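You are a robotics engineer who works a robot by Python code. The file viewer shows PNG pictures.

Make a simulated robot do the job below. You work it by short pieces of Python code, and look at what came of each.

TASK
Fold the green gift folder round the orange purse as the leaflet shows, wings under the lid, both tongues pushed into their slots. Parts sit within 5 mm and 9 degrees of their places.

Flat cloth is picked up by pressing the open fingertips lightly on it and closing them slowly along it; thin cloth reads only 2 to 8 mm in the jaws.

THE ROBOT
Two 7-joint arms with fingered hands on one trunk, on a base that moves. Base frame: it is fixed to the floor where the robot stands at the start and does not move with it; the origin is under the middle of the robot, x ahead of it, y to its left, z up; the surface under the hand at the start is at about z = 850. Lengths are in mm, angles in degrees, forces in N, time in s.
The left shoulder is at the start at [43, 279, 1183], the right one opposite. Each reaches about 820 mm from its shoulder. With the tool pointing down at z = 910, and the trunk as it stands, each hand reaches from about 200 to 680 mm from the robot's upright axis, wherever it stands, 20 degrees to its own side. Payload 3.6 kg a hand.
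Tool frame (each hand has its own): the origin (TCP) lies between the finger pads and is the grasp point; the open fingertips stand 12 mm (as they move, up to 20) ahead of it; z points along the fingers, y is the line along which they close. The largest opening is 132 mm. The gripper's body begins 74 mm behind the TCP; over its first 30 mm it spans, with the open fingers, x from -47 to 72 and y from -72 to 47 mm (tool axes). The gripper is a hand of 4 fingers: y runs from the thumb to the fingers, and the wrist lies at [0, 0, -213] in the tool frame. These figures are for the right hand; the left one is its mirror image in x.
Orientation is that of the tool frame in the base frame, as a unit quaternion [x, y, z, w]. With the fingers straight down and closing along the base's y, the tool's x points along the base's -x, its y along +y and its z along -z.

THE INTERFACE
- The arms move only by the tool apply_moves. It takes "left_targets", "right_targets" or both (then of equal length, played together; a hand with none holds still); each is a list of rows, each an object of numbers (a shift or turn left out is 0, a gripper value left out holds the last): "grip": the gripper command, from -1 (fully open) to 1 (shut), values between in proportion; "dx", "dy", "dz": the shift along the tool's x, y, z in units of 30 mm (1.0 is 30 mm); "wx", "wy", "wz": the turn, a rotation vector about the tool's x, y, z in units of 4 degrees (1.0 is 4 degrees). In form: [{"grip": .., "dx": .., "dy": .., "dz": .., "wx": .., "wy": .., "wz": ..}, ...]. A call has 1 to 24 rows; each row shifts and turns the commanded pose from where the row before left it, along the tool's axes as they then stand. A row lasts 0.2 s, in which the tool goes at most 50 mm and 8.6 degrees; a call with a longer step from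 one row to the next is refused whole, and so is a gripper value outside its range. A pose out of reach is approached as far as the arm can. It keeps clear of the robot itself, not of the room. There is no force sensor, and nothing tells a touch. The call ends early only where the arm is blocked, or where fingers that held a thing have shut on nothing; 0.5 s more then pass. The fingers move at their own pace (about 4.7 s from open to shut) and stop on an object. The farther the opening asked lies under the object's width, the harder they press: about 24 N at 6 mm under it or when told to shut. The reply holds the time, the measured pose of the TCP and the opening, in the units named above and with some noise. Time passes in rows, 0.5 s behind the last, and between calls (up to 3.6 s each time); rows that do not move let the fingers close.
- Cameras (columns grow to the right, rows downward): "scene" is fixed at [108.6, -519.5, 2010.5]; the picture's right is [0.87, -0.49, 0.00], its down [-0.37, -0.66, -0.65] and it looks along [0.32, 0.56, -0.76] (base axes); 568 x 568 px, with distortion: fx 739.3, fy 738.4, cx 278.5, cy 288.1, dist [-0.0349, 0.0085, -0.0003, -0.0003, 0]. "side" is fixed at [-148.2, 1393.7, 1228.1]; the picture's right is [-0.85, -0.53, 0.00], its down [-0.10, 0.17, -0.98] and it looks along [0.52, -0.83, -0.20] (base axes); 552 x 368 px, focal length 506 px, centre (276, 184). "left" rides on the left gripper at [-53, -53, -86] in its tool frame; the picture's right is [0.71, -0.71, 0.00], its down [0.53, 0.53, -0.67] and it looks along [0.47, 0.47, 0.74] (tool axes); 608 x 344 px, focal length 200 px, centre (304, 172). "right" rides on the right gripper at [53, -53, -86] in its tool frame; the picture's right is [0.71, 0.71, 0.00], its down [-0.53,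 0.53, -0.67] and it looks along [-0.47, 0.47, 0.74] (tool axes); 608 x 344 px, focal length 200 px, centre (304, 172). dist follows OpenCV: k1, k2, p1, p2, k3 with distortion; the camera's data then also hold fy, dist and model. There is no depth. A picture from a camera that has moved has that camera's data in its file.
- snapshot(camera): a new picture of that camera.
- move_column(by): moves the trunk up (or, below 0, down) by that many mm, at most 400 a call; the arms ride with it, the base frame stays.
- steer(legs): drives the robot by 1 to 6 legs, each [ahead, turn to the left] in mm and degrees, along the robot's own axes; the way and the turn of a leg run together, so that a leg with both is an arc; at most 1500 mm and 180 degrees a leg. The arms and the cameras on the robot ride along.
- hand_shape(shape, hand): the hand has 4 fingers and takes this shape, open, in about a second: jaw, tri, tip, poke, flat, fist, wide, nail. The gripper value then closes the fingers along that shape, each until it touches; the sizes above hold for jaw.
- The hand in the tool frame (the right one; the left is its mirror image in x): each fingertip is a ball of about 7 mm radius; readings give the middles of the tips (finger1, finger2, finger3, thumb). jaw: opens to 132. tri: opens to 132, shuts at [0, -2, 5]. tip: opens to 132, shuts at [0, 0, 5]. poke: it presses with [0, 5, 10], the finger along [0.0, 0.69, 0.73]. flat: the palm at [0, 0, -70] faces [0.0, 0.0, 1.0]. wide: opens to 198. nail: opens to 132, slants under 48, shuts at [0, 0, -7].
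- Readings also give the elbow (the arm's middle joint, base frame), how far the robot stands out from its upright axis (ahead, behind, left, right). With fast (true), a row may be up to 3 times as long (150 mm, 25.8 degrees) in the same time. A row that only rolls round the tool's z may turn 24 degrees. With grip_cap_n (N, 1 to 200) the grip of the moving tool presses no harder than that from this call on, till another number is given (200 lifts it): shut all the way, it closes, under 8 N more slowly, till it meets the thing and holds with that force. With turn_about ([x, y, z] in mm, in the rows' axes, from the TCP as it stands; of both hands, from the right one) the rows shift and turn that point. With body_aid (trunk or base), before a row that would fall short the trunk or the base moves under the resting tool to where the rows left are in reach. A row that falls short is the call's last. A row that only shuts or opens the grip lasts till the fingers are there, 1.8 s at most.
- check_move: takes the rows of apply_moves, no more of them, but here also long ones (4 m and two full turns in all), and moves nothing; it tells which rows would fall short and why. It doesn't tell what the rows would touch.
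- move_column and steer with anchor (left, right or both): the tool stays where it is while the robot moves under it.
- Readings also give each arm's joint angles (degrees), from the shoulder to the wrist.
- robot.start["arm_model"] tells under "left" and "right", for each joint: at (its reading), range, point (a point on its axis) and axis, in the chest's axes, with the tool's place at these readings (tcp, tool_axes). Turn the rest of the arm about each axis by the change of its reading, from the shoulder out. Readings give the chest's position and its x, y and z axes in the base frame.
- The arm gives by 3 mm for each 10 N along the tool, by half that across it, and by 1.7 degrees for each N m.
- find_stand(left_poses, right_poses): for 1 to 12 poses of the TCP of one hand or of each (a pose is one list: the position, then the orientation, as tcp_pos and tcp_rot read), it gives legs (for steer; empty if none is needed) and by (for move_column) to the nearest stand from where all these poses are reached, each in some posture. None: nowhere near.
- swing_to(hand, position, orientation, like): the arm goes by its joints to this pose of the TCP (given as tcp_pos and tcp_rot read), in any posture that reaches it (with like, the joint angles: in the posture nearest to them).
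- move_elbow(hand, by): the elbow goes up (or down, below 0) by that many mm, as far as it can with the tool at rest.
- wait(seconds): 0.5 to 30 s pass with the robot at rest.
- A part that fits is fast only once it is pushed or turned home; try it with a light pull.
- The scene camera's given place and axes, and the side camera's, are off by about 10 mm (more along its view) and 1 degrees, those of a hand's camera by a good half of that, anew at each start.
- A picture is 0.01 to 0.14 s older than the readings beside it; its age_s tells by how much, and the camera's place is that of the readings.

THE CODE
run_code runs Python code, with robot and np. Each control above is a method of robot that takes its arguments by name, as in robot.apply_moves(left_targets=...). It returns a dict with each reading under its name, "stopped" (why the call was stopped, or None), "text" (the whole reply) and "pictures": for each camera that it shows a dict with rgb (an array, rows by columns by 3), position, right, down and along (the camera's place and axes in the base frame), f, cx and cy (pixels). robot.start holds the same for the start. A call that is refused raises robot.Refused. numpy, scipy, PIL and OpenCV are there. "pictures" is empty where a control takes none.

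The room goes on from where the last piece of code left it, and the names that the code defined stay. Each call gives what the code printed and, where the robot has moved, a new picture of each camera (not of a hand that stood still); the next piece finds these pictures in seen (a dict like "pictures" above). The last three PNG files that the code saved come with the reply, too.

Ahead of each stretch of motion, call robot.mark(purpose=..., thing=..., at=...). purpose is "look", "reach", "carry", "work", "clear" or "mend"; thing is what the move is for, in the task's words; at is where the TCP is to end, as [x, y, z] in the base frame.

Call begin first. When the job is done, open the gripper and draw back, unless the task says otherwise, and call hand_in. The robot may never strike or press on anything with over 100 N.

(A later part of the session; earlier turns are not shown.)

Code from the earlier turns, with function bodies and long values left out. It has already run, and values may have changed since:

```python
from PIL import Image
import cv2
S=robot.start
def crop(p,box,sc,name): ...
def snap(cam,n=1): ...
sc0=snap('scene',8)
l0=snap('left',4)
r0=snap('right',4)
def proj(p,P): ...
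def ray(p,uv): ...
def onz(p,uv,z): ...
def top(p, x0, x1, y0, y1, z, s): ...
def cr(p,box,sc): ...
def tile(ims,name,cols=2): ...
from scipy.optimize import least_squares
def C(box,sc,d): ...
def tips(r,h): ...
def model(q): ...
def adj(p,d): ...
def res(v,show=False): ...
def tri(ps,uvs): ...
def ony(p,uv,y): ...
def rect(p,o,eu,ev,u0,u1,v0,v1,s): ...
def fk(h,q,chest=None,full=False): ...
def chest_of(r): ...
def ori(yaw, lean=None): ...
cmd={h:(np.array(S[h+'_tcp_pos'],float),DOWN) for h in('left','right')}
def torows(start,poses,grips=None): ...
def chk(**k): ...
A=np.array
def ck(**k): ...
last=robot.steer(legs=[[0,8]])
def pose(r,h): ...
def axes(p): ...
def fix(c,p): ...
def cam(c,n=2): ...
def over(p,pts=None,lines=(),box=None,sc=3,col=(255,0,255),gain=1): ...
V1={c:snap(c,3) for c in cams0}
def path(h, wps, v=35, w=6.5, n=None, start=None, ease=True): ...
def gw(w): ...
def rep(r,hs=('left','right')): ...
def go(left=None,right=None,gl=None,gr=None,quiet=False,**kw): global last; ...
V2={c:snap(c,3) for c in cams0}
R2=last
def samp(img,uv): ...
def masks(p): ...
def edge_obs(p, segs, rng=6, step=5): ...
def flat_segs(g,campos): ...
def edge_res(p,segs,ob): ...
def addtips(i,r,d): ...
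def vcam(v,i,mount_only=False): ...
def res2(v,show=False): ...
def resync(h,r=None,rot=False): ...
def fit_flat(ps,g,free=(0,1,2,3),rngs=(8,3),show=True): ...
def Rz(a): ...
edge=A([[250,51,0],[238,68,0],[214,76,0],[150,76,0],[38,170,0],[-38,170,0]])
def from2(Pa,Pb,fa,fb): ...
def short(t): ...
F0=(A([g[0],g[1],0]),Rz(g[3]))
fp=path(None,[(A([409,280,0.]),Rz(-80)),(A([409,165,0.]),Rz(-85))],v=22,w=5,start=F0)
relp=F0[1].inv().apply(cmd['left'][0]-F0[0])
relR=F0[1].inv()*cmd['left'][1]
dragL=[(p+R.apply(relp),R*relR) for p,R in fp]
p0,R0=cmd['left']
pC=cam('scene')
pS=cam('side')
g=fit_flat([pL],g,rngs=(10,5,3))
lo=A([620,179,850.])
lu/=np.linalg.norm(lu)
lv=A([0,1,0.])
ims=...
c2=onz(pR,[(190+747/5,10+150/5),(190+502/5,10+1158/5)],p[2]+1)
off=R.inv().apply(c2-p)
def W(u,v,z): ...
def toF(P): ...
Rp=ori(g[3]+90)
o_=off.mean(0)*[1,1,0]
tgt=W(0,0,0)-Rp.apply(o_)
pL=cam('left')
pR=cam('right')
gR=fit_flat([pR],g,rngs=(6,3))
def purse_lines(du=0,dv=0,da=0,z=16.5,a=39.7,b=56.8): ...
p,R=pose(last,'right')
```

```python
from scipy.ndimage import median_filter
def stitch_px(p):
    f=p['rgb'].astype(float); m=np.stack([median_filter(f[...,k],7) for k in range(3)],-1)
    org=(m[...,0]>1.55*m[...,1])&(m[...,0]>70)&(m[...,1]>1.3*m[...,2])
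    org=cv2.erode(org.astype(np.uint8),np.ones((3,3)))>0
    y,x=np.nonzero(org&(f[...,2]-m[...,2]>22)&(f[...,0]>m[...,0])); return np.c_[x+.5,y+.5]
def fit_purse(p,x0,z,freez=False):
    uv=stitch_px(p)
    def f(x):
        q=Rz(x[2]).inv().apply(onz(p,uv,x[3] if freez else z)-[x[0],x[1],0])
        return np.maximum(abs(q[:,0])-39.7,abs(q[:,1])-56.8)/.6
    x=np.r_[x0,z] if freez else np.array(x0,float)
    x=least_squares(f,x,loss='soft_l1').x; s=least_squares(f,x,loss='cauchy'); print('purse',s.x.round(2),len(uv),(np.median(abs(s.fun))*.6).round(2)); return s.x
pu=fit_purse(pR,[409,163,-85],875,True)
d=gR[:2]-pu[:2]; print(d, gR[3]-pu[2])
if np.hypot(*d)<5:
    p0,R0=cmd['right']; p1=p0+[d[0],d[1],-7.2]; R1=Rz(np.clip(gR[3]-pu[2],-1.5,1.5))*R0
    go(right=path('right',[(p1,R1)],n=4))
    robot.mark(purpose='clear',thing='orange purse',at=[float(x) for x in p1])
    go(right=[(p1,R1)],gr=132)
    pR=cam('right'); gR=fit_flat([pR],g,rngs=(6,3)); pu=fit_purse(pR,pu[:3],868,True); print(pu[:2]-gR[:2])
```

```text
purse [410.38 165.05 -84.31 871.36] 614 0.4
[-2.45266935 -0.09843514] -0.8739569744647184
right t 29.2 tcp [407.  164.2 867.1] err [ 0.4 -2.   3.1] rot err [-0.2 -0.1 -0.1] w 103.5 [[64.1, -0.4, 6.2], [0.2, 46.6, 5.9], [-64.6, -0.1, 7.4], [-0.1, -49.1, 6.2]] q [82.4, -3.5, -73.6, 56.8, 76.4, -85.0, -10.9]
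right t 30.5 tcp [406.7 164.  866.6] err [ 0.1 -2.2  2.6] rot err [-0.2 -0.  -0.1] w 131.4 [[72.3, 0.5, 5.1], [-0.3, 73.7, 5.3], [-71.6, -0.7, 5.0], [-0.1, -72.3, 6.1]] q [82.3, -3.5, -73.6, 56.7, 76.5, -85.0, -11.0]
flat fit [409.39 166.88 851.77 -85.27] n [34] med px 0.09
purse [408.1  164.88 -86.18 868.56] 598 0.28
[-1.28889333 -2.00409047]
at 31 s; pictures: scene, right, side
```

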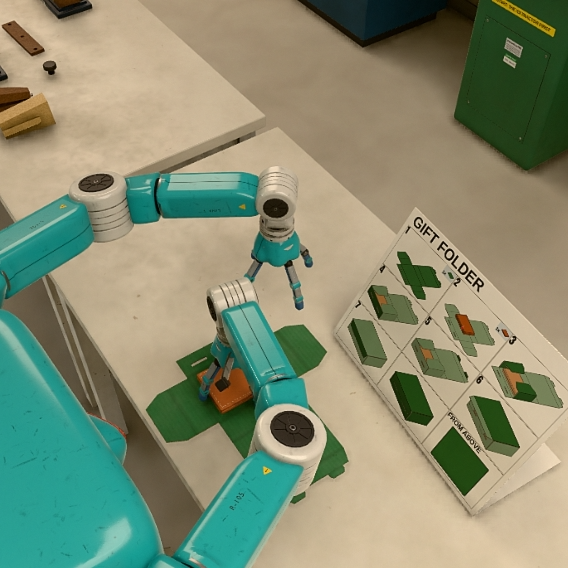

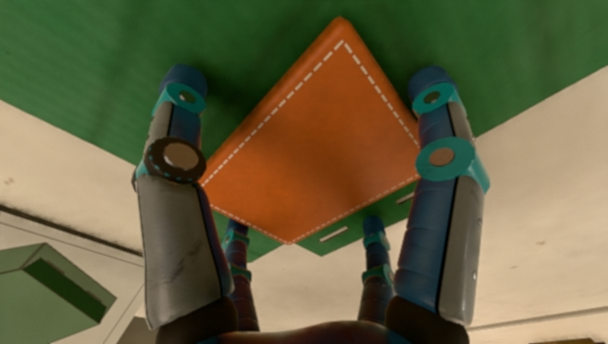

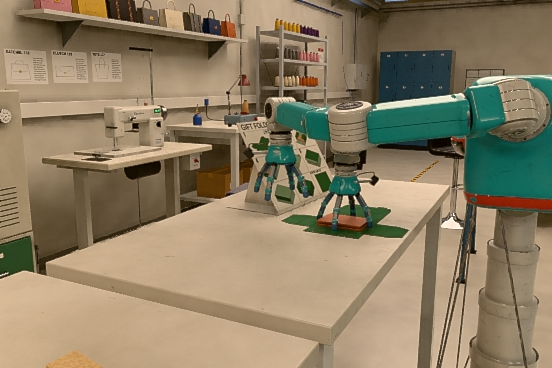

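```python
def shift(h,e): cmd[h]=(cmd[h][0]+A(e,float),cmd[h][1])
shift('right',[0,-1.3,2.1]); shift('left',[1.0,-0.2,1.0])
def FO(yaw,lu=0,lv=0): return ori(g[3]+yaw,Rz(g[3]).apply([lu,lv,0])[:2])
def at(P,R,tip): return (np.asarray(P)-R.apply(tip),R)
F2=A([0,73,5.]);TH=A([0,-73,5.])
robot.mark(purpose='reach',thing='far wing of the folder (left hand); purse, to hold it down (right hand)',at=[float(x) for x in W(-15,142,3)])
last=robot.hand_shape(shape='nail',hand='left'); rep(last,['left'])
Rh=FO(90,lu=6.7); p0,R0=cmd['right']
pr=path('right',[(p0+[0,0,26],R0),at(W(20,0,36),Rh,F2),at(W(24,0,27),Rh,F2)],v=16,n=16)
pl=path('left',[(W(-18,142,35),FO(180))],n=16)
print(ck(left=pl,right=pr))
go(pl,pr,gl=48)
print(last['text'])
pL=cam('left');pR=cam('right');pS=cam('side',3);pC=cam('scene',3)
T=list(tips(last,'left'))+list(tips(last,'right'))
tile([over(pL,T,sc=2.4),over(pR,T,sc=2.4)],'a.png',1)
tile([over(pS,T,box=(240,150,420,250),sc=7),over(pC,T,box=(230,270,350,380),sc=7)],'b.png',1)
```

```text
left t 31.4 tcp [545.7 272.3 950.9] err [-0.3  2.5 -0.1] rot err [-0.1  0.2 -0.2] w 132.0 [[-95.7, 0.6, -9.5], [-0.2, 71.1, 4.9], [93.2, 0.4, -6.7], [-0.1, -72.4, 5.1]] q [75.9, 35.2, -58.3, 63.8, -102.2, 95.4, 37.8]
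every row is in reach
left t 34.9 tcp [549.4 194.2 884.1] err [ 0.4 -0.7 -2.1] rot err [ 0.1  0.2 -0.1] w 48.9 [[-94.0, -0.3, -6.8], [-0.5, 30.3, -7.1], [94.6, -0.4, -6.8], [-0.2, -30.4, -6.5]] q [74.4, 23.3, -62.4, 56.8, -106.1, 89.0, 42.1]
right t 34.9 tcp [418.3  67.8 874.7] err [ 0.9 -0.3  0.1] rot err [-0.2  0.   0.2] w 131.9 [[72.3, 0.3, 5.0], [-0.3, 73.7, 5.3], [-72.8, 0.0, 5.5], [-0.2, -72.2, 5.0]] q [75.1, 20.0, -73.2, 87.6, 76.3, -81.1, -6.2]
t: 34.9
left_tcp_pos: [549.4, 194.2, 884.1]
left_tcp_rot: [0.736, -0.677, -0.002, 0.001]
left_gripper_width: 48.9
left_shape: nail
left_fingertips: [[-94.0, -0.3, -6.8], [-0.5, 30.3, -7.1], [94.6, -0.4, -6.8], [-0.2, -30.4, -6.5]]
left_joint angles: [74.4, 23.3, -62.4, 56.8, -106.1, 89.0, 42.1]
left_elbow: [303.7, 345.1, 1112.8]
right_tcp_pos: [418.3, 67.8, 874.7]
right_tcp_rot: [-0.044, 0.997, 0.057, -0.003]
right_gripper_width: 131.9
right_shape: jaw
right_fingertips: [[72.3, 0.3, 5.0], [-0.3, 73.7, 5.3], [-72.8, 0.0, 5.5], [-0.2, -72.2, 5.0]]
right_joint angles: [75.1, 20.0, -73.2, 87.6, 76.3, -81.1, -6.2]
right_elbow: [384.8, -242.4, 1106.4]
left joints allow a turn about the tool's z of: [210.0, -130.0]
right joints allow a turn about the tool's z of: [200.0, -160.0]
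trunk travel left (down, up): [-448.0, 227.0]
robot x, y, heading: [0.2, -9.8, 8.1]
stands out: [653.0, 259.0, 379.0, 360.0]
chest position: [7.6, -5.3, 1169.8]
chest axes: [[0.99, 0.1395, -0.0227], [-0.1396, 0.9902, 0.0002], [0.0225, 0.003, 0.9997]]
at 35 s; pictures: scene, right, left, side, a.png, b.png
```

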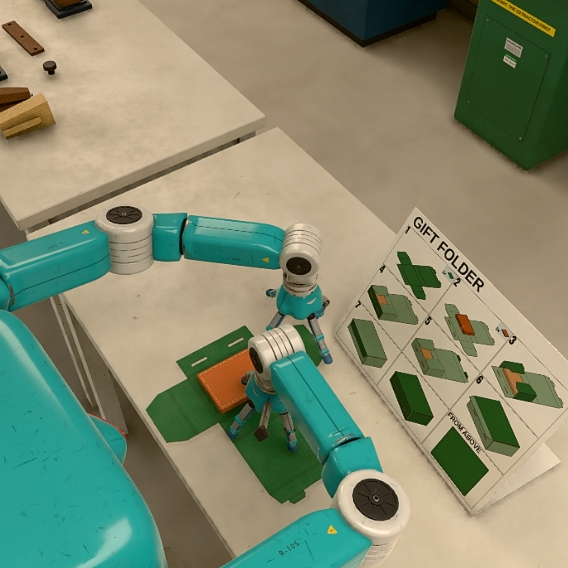

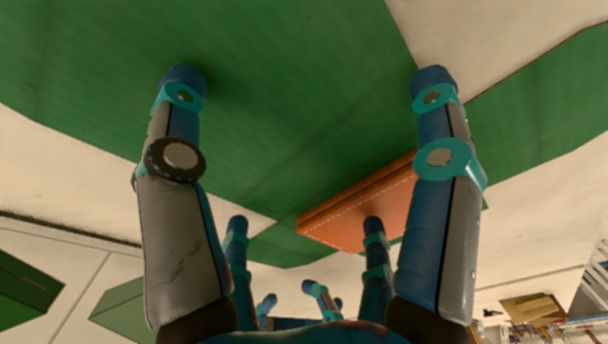

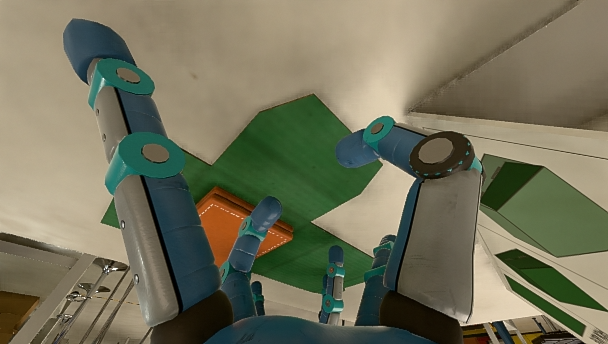

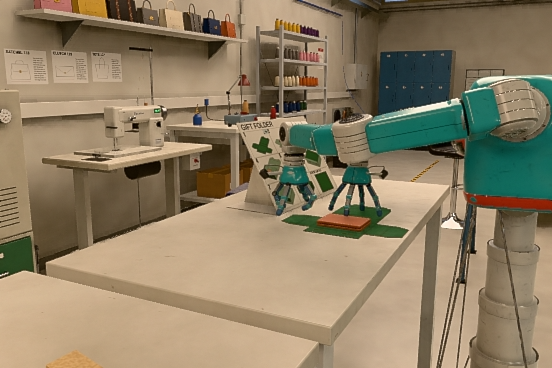

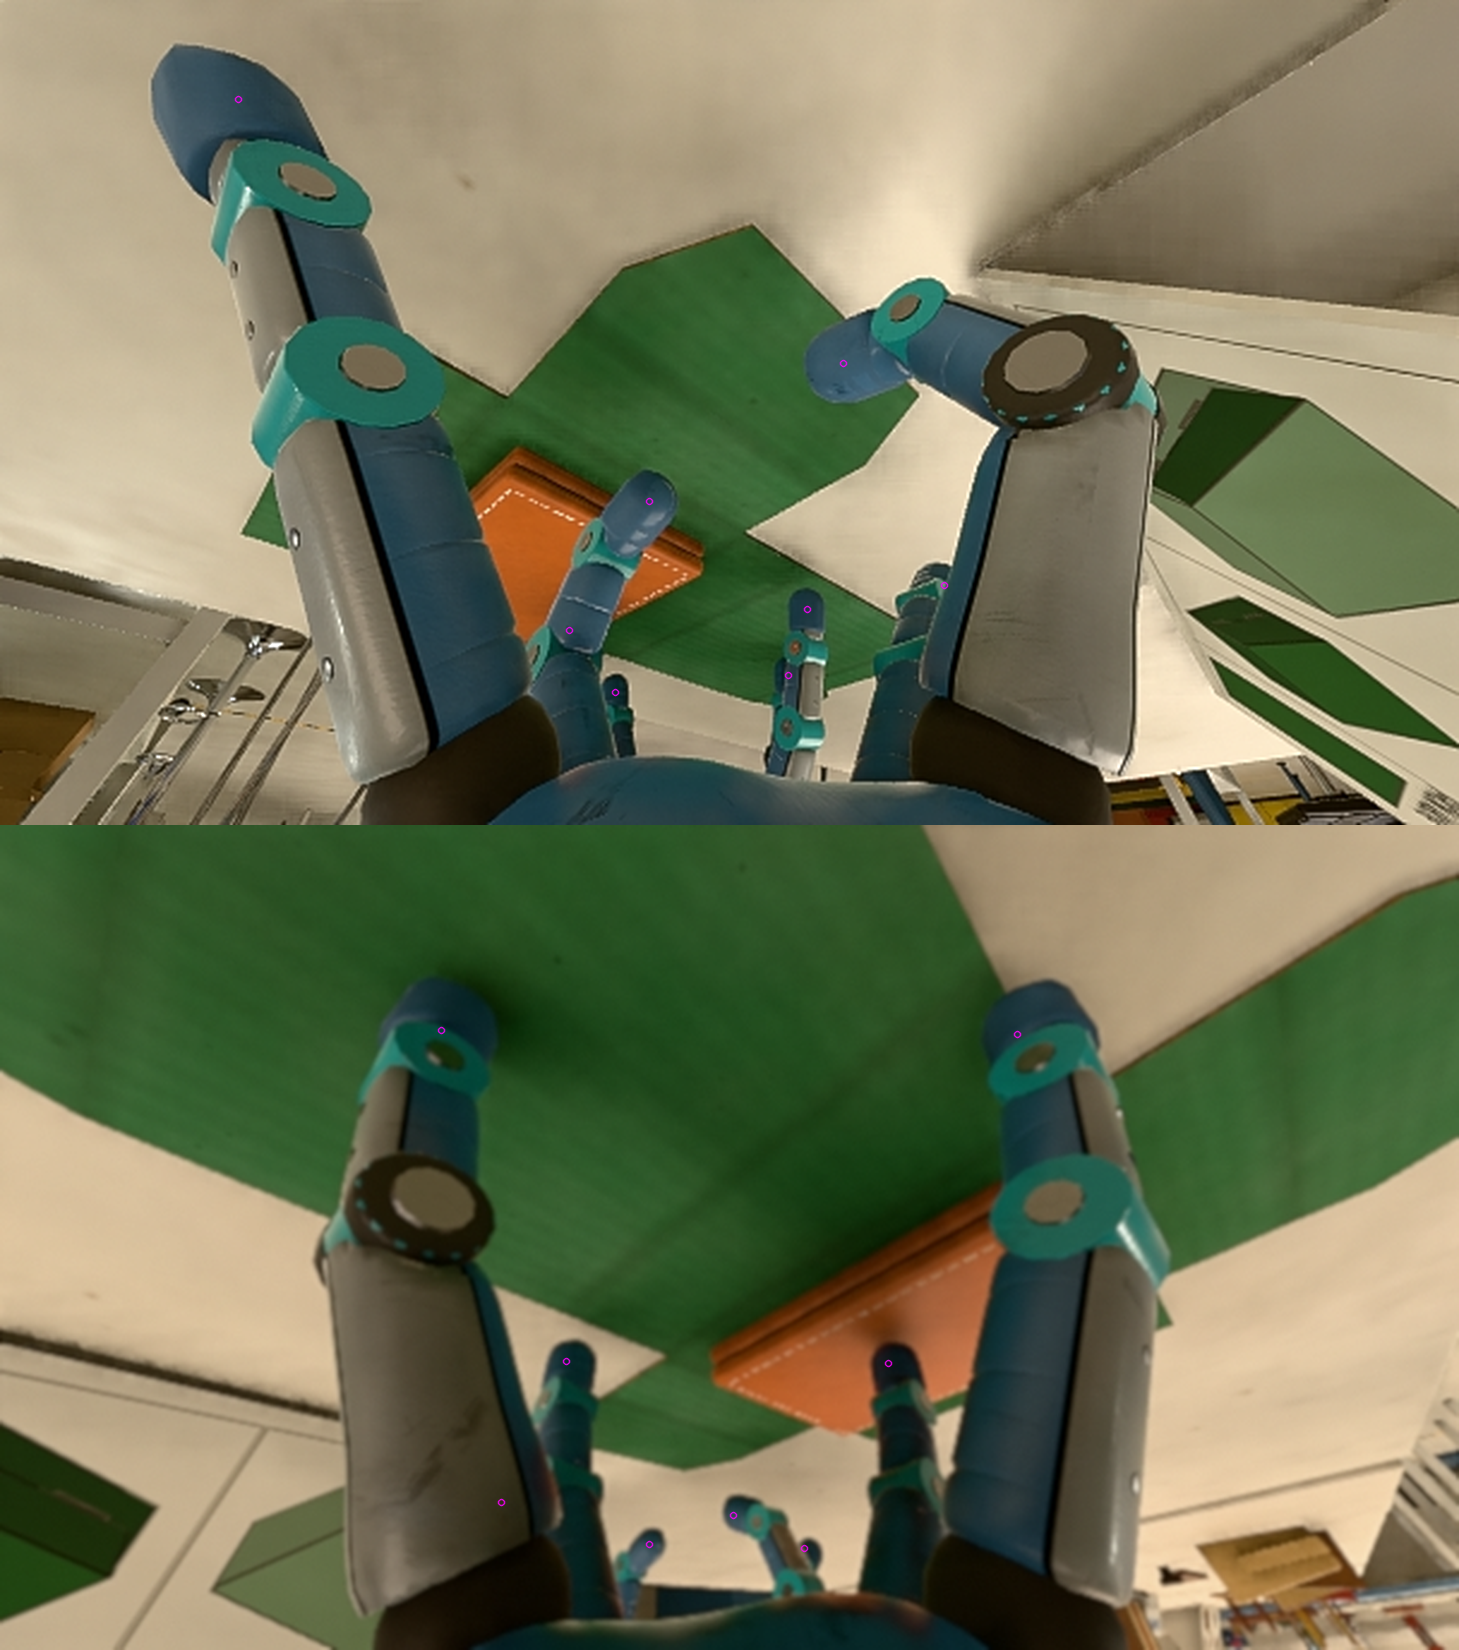

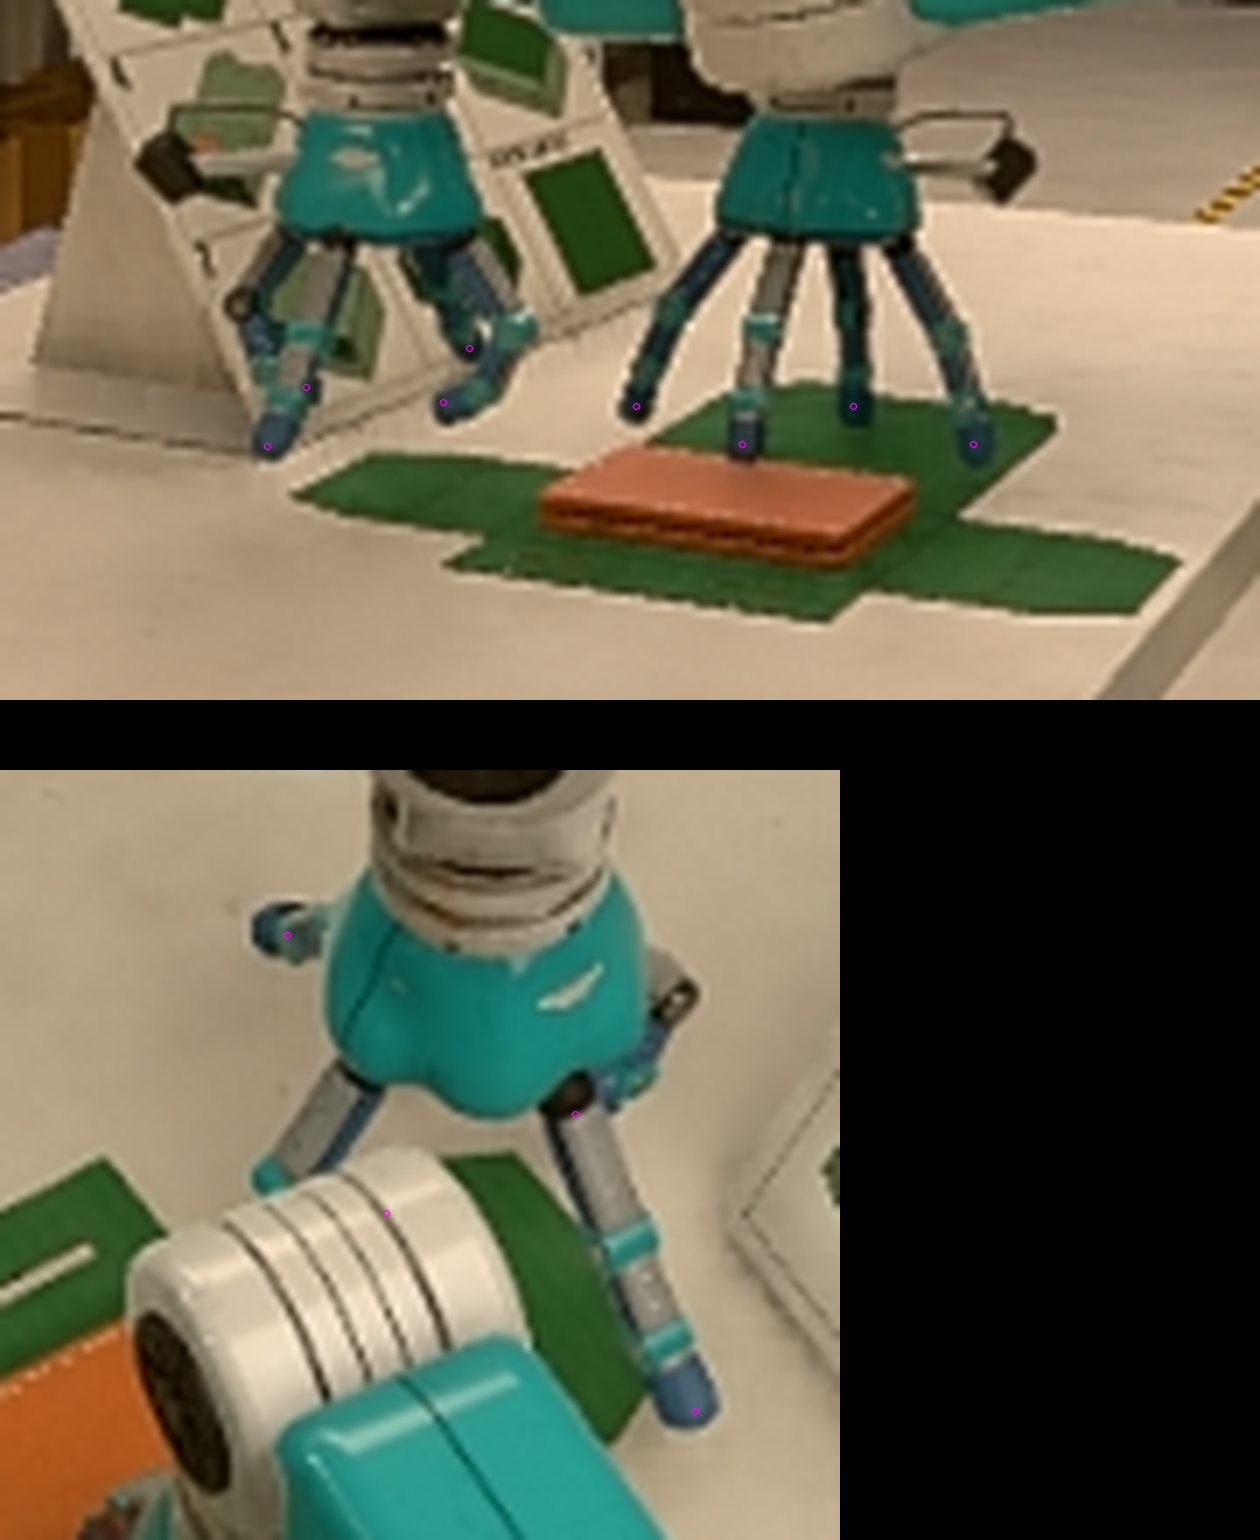

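```python
def onplane(p,uv,P,n):
    d=ray(p,uv); return p['position']+d*(((np.asarray(P)-p['position'])@n)/(d@n))[:,None]
def pin(p,r,h,uv,ax,off):
    P,R=pose(r,h); n=R.as_matrix()[:,ax]; return R.inv().apply(onplane(p,uv,P+n*off,n)-P).round(1)
print('nail thumb/f2 distal',pin(pL,last,'left',[(376.7,127.9),(588/2.4,541/2.4)],0,-7.3),'mid',pin(pL,last,'left',[(1046/2.4,360/2.4)],0,-10),pin(pL,last,'left',[(537/2.4,657/2.4)],0,-8.5))
q2=fix('left',V2['left']); print('89:',pin(q2,R2,'left',[(388.3,119.6),(235.7,228.6)],0,-7.3),pin(q2,R2,'left',[(208.3,110.4),(375.1,227.4)],1,-7.3))
q0=fix('left',l0); print('132:',pin(q0,S,'left',[(430.75,89),(226.6,237.4)],0,-7.3),pin(q0,S,'left',[(178.75,93),(384.7,235.7)],1,-7.3),pin(q0,S,'left',[(172.1,153.3)],1,-8.5))
gL=fit_flat([pL],g,rngs=(6,3)); gR=fit_flat([pR],g,rngs=(6,3))
for p,gg in((pL,gL),(pR,gR)):
    pu=fit_purse(p,[408,165,-85],gg[2]+16.8); print(Rz(gg[3]).inv().apply([*(pu[:2]-gg[:2]),0]).round(1))
tile([cr(pR,(490,10,608,100),6),cr(pL,(240,80,360,150),6),Image.fromarray(rect(pL,gL[:3],Rz(gL[3]).apply([1,0,0]),Rz(gL[3]).apply([0,1,0]),-60,60,50,180,5.5)),Image.fromarray(rect(pR,gR[:3],Rz(gR[3]).apply([1,0,0]),Rz(gR[3]).apply([0,1,0]),-60,60,-180,-50,5.5))],'a.png')
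print(toF(pR['position']),toF(pL['position']))
```

```text
nail thumb/f2 distal [[ -7.3 -46.5 -13.1]
 [ -7.3  45.3 -14.9]] mid [[-10.  -57.  -40.7]] [[ -8.5  53.7 -40.8]]
89: [[ -7.3 -52.9 -11.1]
 [ -7.3  58.9  -9.1]] [[-59.3  -7.3 -10.7]
 [ 56.3  -7.3 -10.5]]
132: [[ -7.3 -67.5 -14.4]
 [ -7.3  66.5 -14.7]] [[-67.4  -7.3 -15.6]
 [ 65.7  -7.3 -14.9]] [[-57.9  -8.5 -41.4]]
flat fit [408.92 164.03 850.08 -85.23] n [91] med px 0.15
flat fit [408.08 165.56 852.18 -85.06] n [63] med px 0.15
purse [408.79 162.77 -86.  ] 109 0.5
[ 1.3 -0.2  0. ]
purse [ 403.94  149.27 -122.06] 51 6.71
[15.9 -5.5  0. ]
[163.92609219 -55.08905728  99.50957179] [-73.2766732  197.41537628 115.50482167]
at 35 s; pictures: a.png
```

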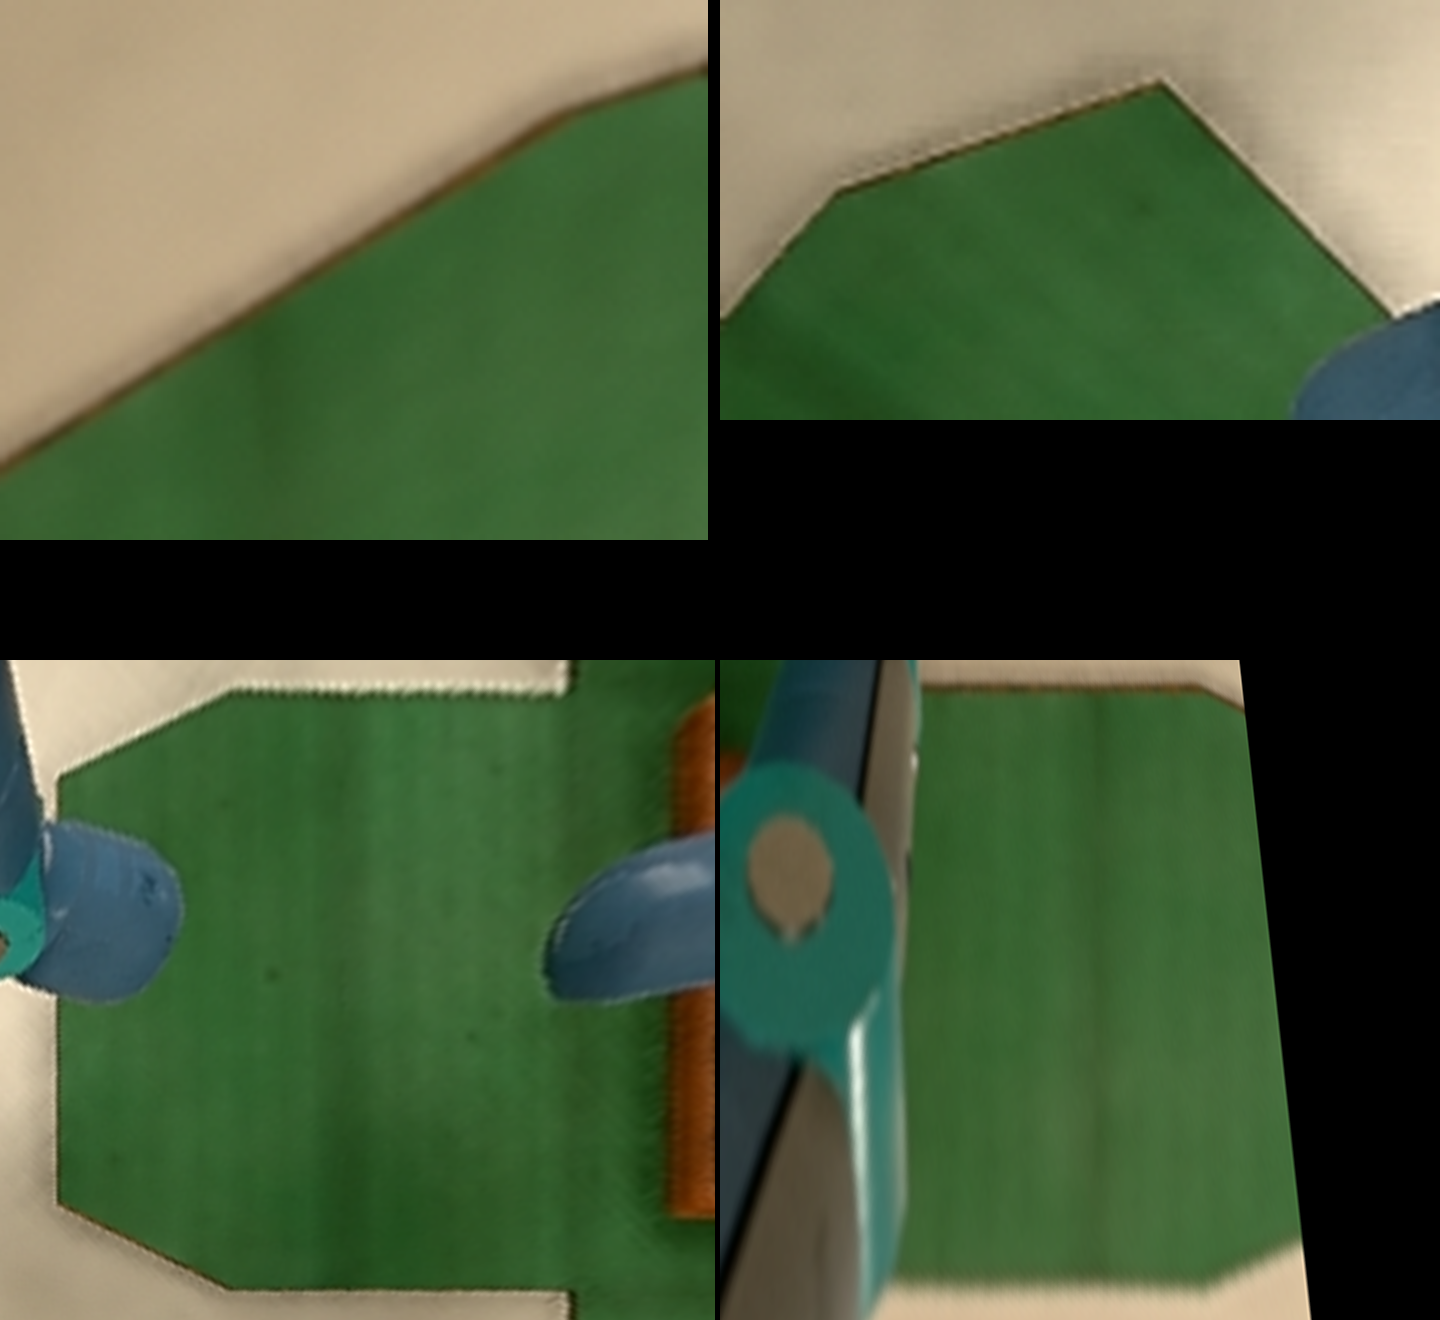

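```python
g[:4]=[408.9,164.6,851.0,-85.15]
NT=A([0,-30.4,-6.8])   # thumb tip in the nail shape at opening 48
pr=path('right',[at(W(29,0,26),Rh,F2),at(W(29,0,21.3),Rh,F2)],n=7)
Rs=FO(180,lv=4)
pl=path('left',[at(W(-6,179.5,13),Rs,NT)],n=7)
go(pl,pr)
for z in (9.5,7,5):
    go(path('left',[at(W(-6,179.5,z),Rs,NT)],n=1)); print(z,toF(tips(last,'left')).round(1).tolist())
```

```text
left t 36.6 tcp [555.9 184.  858.8] err [-0.7  0.8 -0.5] rot err [ 0.1 -0.   0. ] w 48.9 [[-94.0, -0.3, -6.8], [-0.5, 30.3, -7.1], [94.6, -0.4, -6.8], [-0.2, -30.4, -6.5]] q [75.8, 15.7, -63.3, 41.4, -104.9, 87.9, 34.9]
right t 36.6 tcp [419.6  63.  871.1] err [2.  0.1 2.4] rot err [-0.3 -0.1  0.3] w 131.8 [[72.3, 0.3, 5.0], [-0.3, 73.7, 5.3], [-72.8, 0.0, 5.5], [-0.1, -73.3, 4.9]] q [74.7, 20.6, -73.5, 88.2, 75.8, -81.0, -6.3]
left t 37.1 tcp [555.5 184.  854.8] err [-1.1  0.8 -1. ] rot err [ 0.1 -0.   0. ] w 48.9 [[-94.0, -0.3, -6.8], [-0.5, 30.3, -7.1], [94.6, -0.4, -6.8], [-0.2, -30.4, -6.5]] q [75.7, 15.2, -63.4, 40.4, -105.0, 87.4, 34.3]
9.5 [[-100.9, 148.5, 10.7], [-7.4, 118.0, 13.0], [87.7, 148.6, 10.4], [-7.1, 178.5, 8.2]]
left t 37.6 tcp [557.  184.3 853.2] err [ 0.4  1.1 -0.1] rot err [ 0.1 -0.   0. ] w 48.9 [[-94.0, -0.3, -6.8], [-0.5, 30.3, -7.1], [94.6, -0.4, -6.8], [-0.2, -30.4, -6.5]] q [75.7, 14.8, -63.5, 39.5, -105.1, 87.1, 33.9]
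7 [[-101.1, 150.0, 9.1], [-7.6, 119.5, 11.4], [87.5, 150.1, 8.8], [-7.3, 180.0, 6.6]]
left t 38.1 tcp [557.4 182.8 851.5] err [ 0.8 -0.4  0.2] rot err [ 0.2 -0.3  0. ] w 48.9 [[-94.0, -0.3, -6.8], [-0.5, 30.3, -7.1], [94.6, -0.4, -6.8], [-0.3, -30.1, -7.4]] q [75.7, 14.6, -63.5, 39.1, -105.1, 86.9, 33.7]
5 [[-99.6, 150.2, 7.5], [-6.0, 119.7, 9.6], [89.0, 150.4, 7.0], [-5.9, 180.0, 5.9]]
at 38 s; pictures: scene, right, left, side
```

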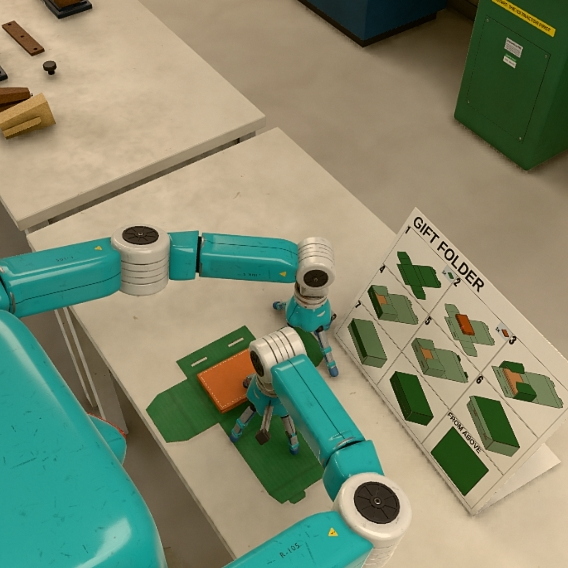

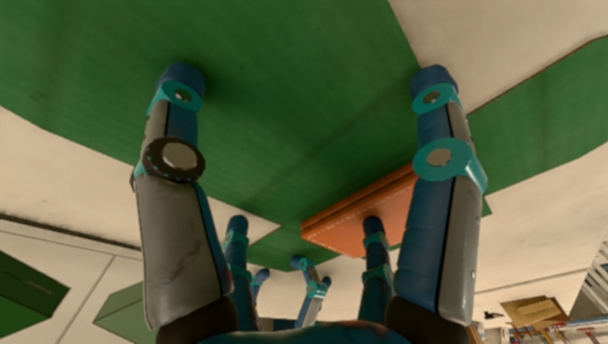

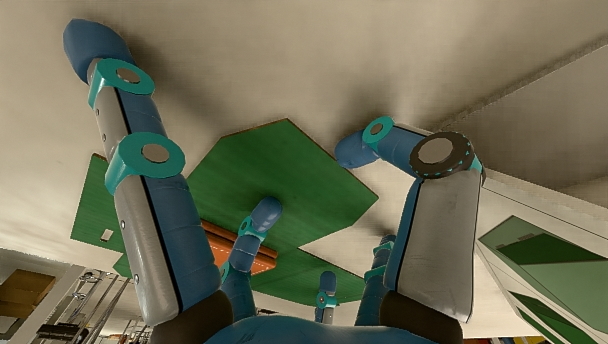

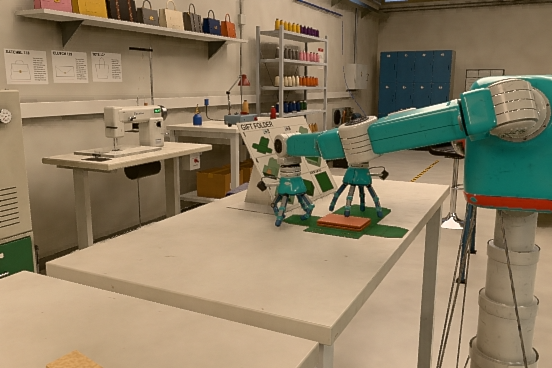

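```python
pL0=cam('left'); gL=fit_flat([pL0],g,rngs=(6,3))
robot.mark(purpose='work',thing='far wing: get the nail under its edge and fold it up',at=[float(x) for x in W(-6,105,20)])
go(path('left',[at(W(-6,178,4.2),Rs,NT),at(W(-6,169,4.2),Rs,NT)],n=6)); print(toF(tips(last,'left')).round(1).tolist())
pL=cam('left'); fit_flat([pL],g,rngs=(6,3))
tile([over(p,box=(230,100,410,240),sc=4.2,gain=1.6) for p in(pL0,pL)],'a.png')
```

```text
flat fit [410.02 164.97 850.17 -85.17] n [81] med px 0.19
left t 39.8 tcp [547.6 181.6 852.8] err [ 1.5 -0.7  2.3] rot err [ 0.  -0.3  0.1] w 48.9 [[-94.0, -0.3, -6.8], [-0.5, 30.3, -7.1], [94.6, -0.4, -6.8], [-0.4, -31.7, -6.0]] q [74.3, 17.1, -63.6, 45.4, -105.2, 87.5, 37.1]
[[-99.2, 140.2, 8.6], [-5.7, 109.9, 10.9], [89.4, 140.6, 8.6], [-5.7, 171.7, 5.7]]
flat fit [407.5  164.35 849.8  -84.85] n [84] med px 0.27
at 40 s; pictures: scene, left, side, a.png
```

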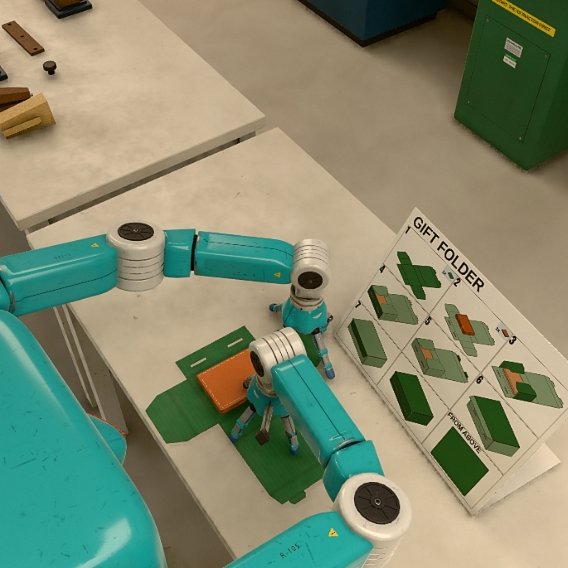

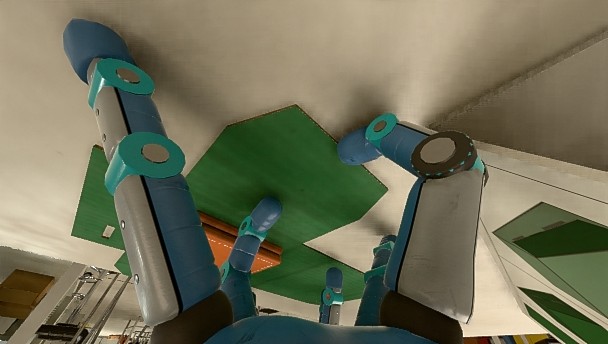

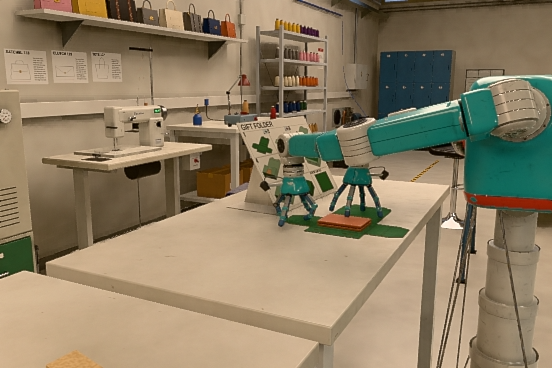

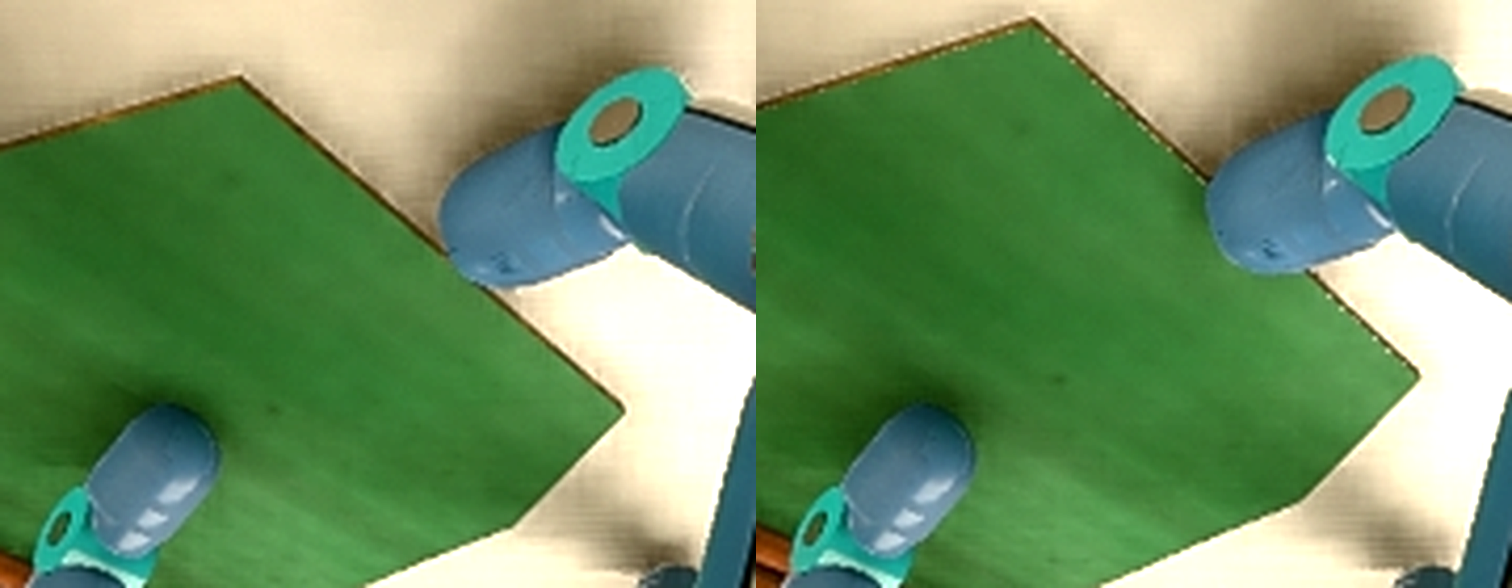

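```python
# folded model. chains: name -> (direction in the flat blank, [(hinge position, key)...])
CH=dict(F=((-1,0),[(55.9,'F')]),L=((0,1),[(75.2,'L1'),(117.7,'L2')]),R=((0,-1),[(75.2,'R1'),(117.7,'R2')]),B=((1,0),[(55.9,'B1'),(100.0,'B2'),(213.9,'B3'),(239.0,'T')]))
ang=dict(F=0,L1=0,L2=0,R1=0,R2=0,B1=0,B2=0,B3=0,TL=0,TR=0)
def cpt(ch,s,w,an=None,off=0.):
    # point at flat distance s along chain, w across (u for L,R; v for F,B); off: toward the inner face. folder frame, z=0 on top of the base
    an=an or ang; d,hs=CH[ch]; r,z,a,s0=0.,-0.75,0.,0.
    for h,k in hs:
        if s<=h: break
        if k=='T': k='TL' if w>0 else 'TR'
        r+=(h-s0)*np.cos(a); z+=(h-s0)*np.sin(a); a+=np.radians(an[k]); s0=h
    r+=(s-s0)*np.cos(a)-off*np.sin(a); z+=(s-s0)*np.sin(a)+off*np.cos(a)
    return A([r*d[0],w,z]) if d[0] else A([w,r*d[1],z])
wing=[[(75.2,-54.2),(117.7,-54.2),(138,-54.2),(169.5,-38.3),(169.5,38.3),(138,54.2),(117.7,54.2),(75.2,54.2)],[(117.7,-54.2),(117.7,54.2)]]
OUT=dict(F=[[(55.9,-75.5),(99,-75.5),(99,75.5),(55.9,75.5)]]+[[(72.3,s*23.5),(72.3,s*56.5),(78.6,s*56.5),(78.6,s*23.5),(72.3,s*23.5)] for s in(1,-1)],L=wing,R=wing,
  B=[[(55.9,s*75.6),(100,s*75.6),(213.9,s*75.6),(238.6,s*67.8),(238.6,s*55),(243.5,s*55),(250.3,s*51),(250.3,s*29),(243.5,s*25),(238.6,s*25),(238.6,0)] for s in(1,-1)]+[[(100,-75.6),(100,75.6)],[(213.9,-75.6),(213.9,75.6)]])
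def wire(an=None,gg=None,chs='FLRB'):
    gg=g if gg is None else gg; an={**ang,**(an or {})}; R=Rz(gg[3])
    return [gg[:3]+R.apply([cpt(c,s,w,an) for s,w in L]) for c in chs for L in OUT[c]]
NE=NT+[0,3,7.6]
p0,R0=cmd['left']; e0=toF(p0+R0.apply(NE)); print(e0)
hv,hz=116.5,-1.8; rad=e0[1]-hv
def arcL(th,tilt,r=None):
    r=r or rad; return at(W(e0[0],hv+r*np.cos(np.radians(th)),hz+r*np.sin(np.radians(th))),FO(180,lv=tilt),NE)
go([arcL(th,4-0.6*th) for th in (1,4,8,12,16,19)])
pL=cam('left');pS=cam('side');pR=cam('right')
gg=g.copy(); gg[:3]=[407.8,164.5,850]
tile([over(pL,lines=wire(dict(L2=19),gg,'L'),box=(130,60,480,300),sc=4,gain=1.4),over(pS,box=(250,190,400,250),sc=8)],'a.png',1)
```

```text
[ -6.         165.47715865  -3.17221736]
left t 41.4 tcp [543.  182.2 860.7] err [-0.4  0.2 -1.7] rot err [ 0.  -0.1  0. ] w 49.3 [[-94.0, 0.6, -7.8], [-0.5, 30.3, -7.1], [94.6, -0.4, -6.8], [-0.3, -30.2, -4.1]] q [69.3, 25.3, -62.8, 67.8, -114.8, 83.7, 49.9]
at 41 s; pictures: scene, left, side, a.png
```

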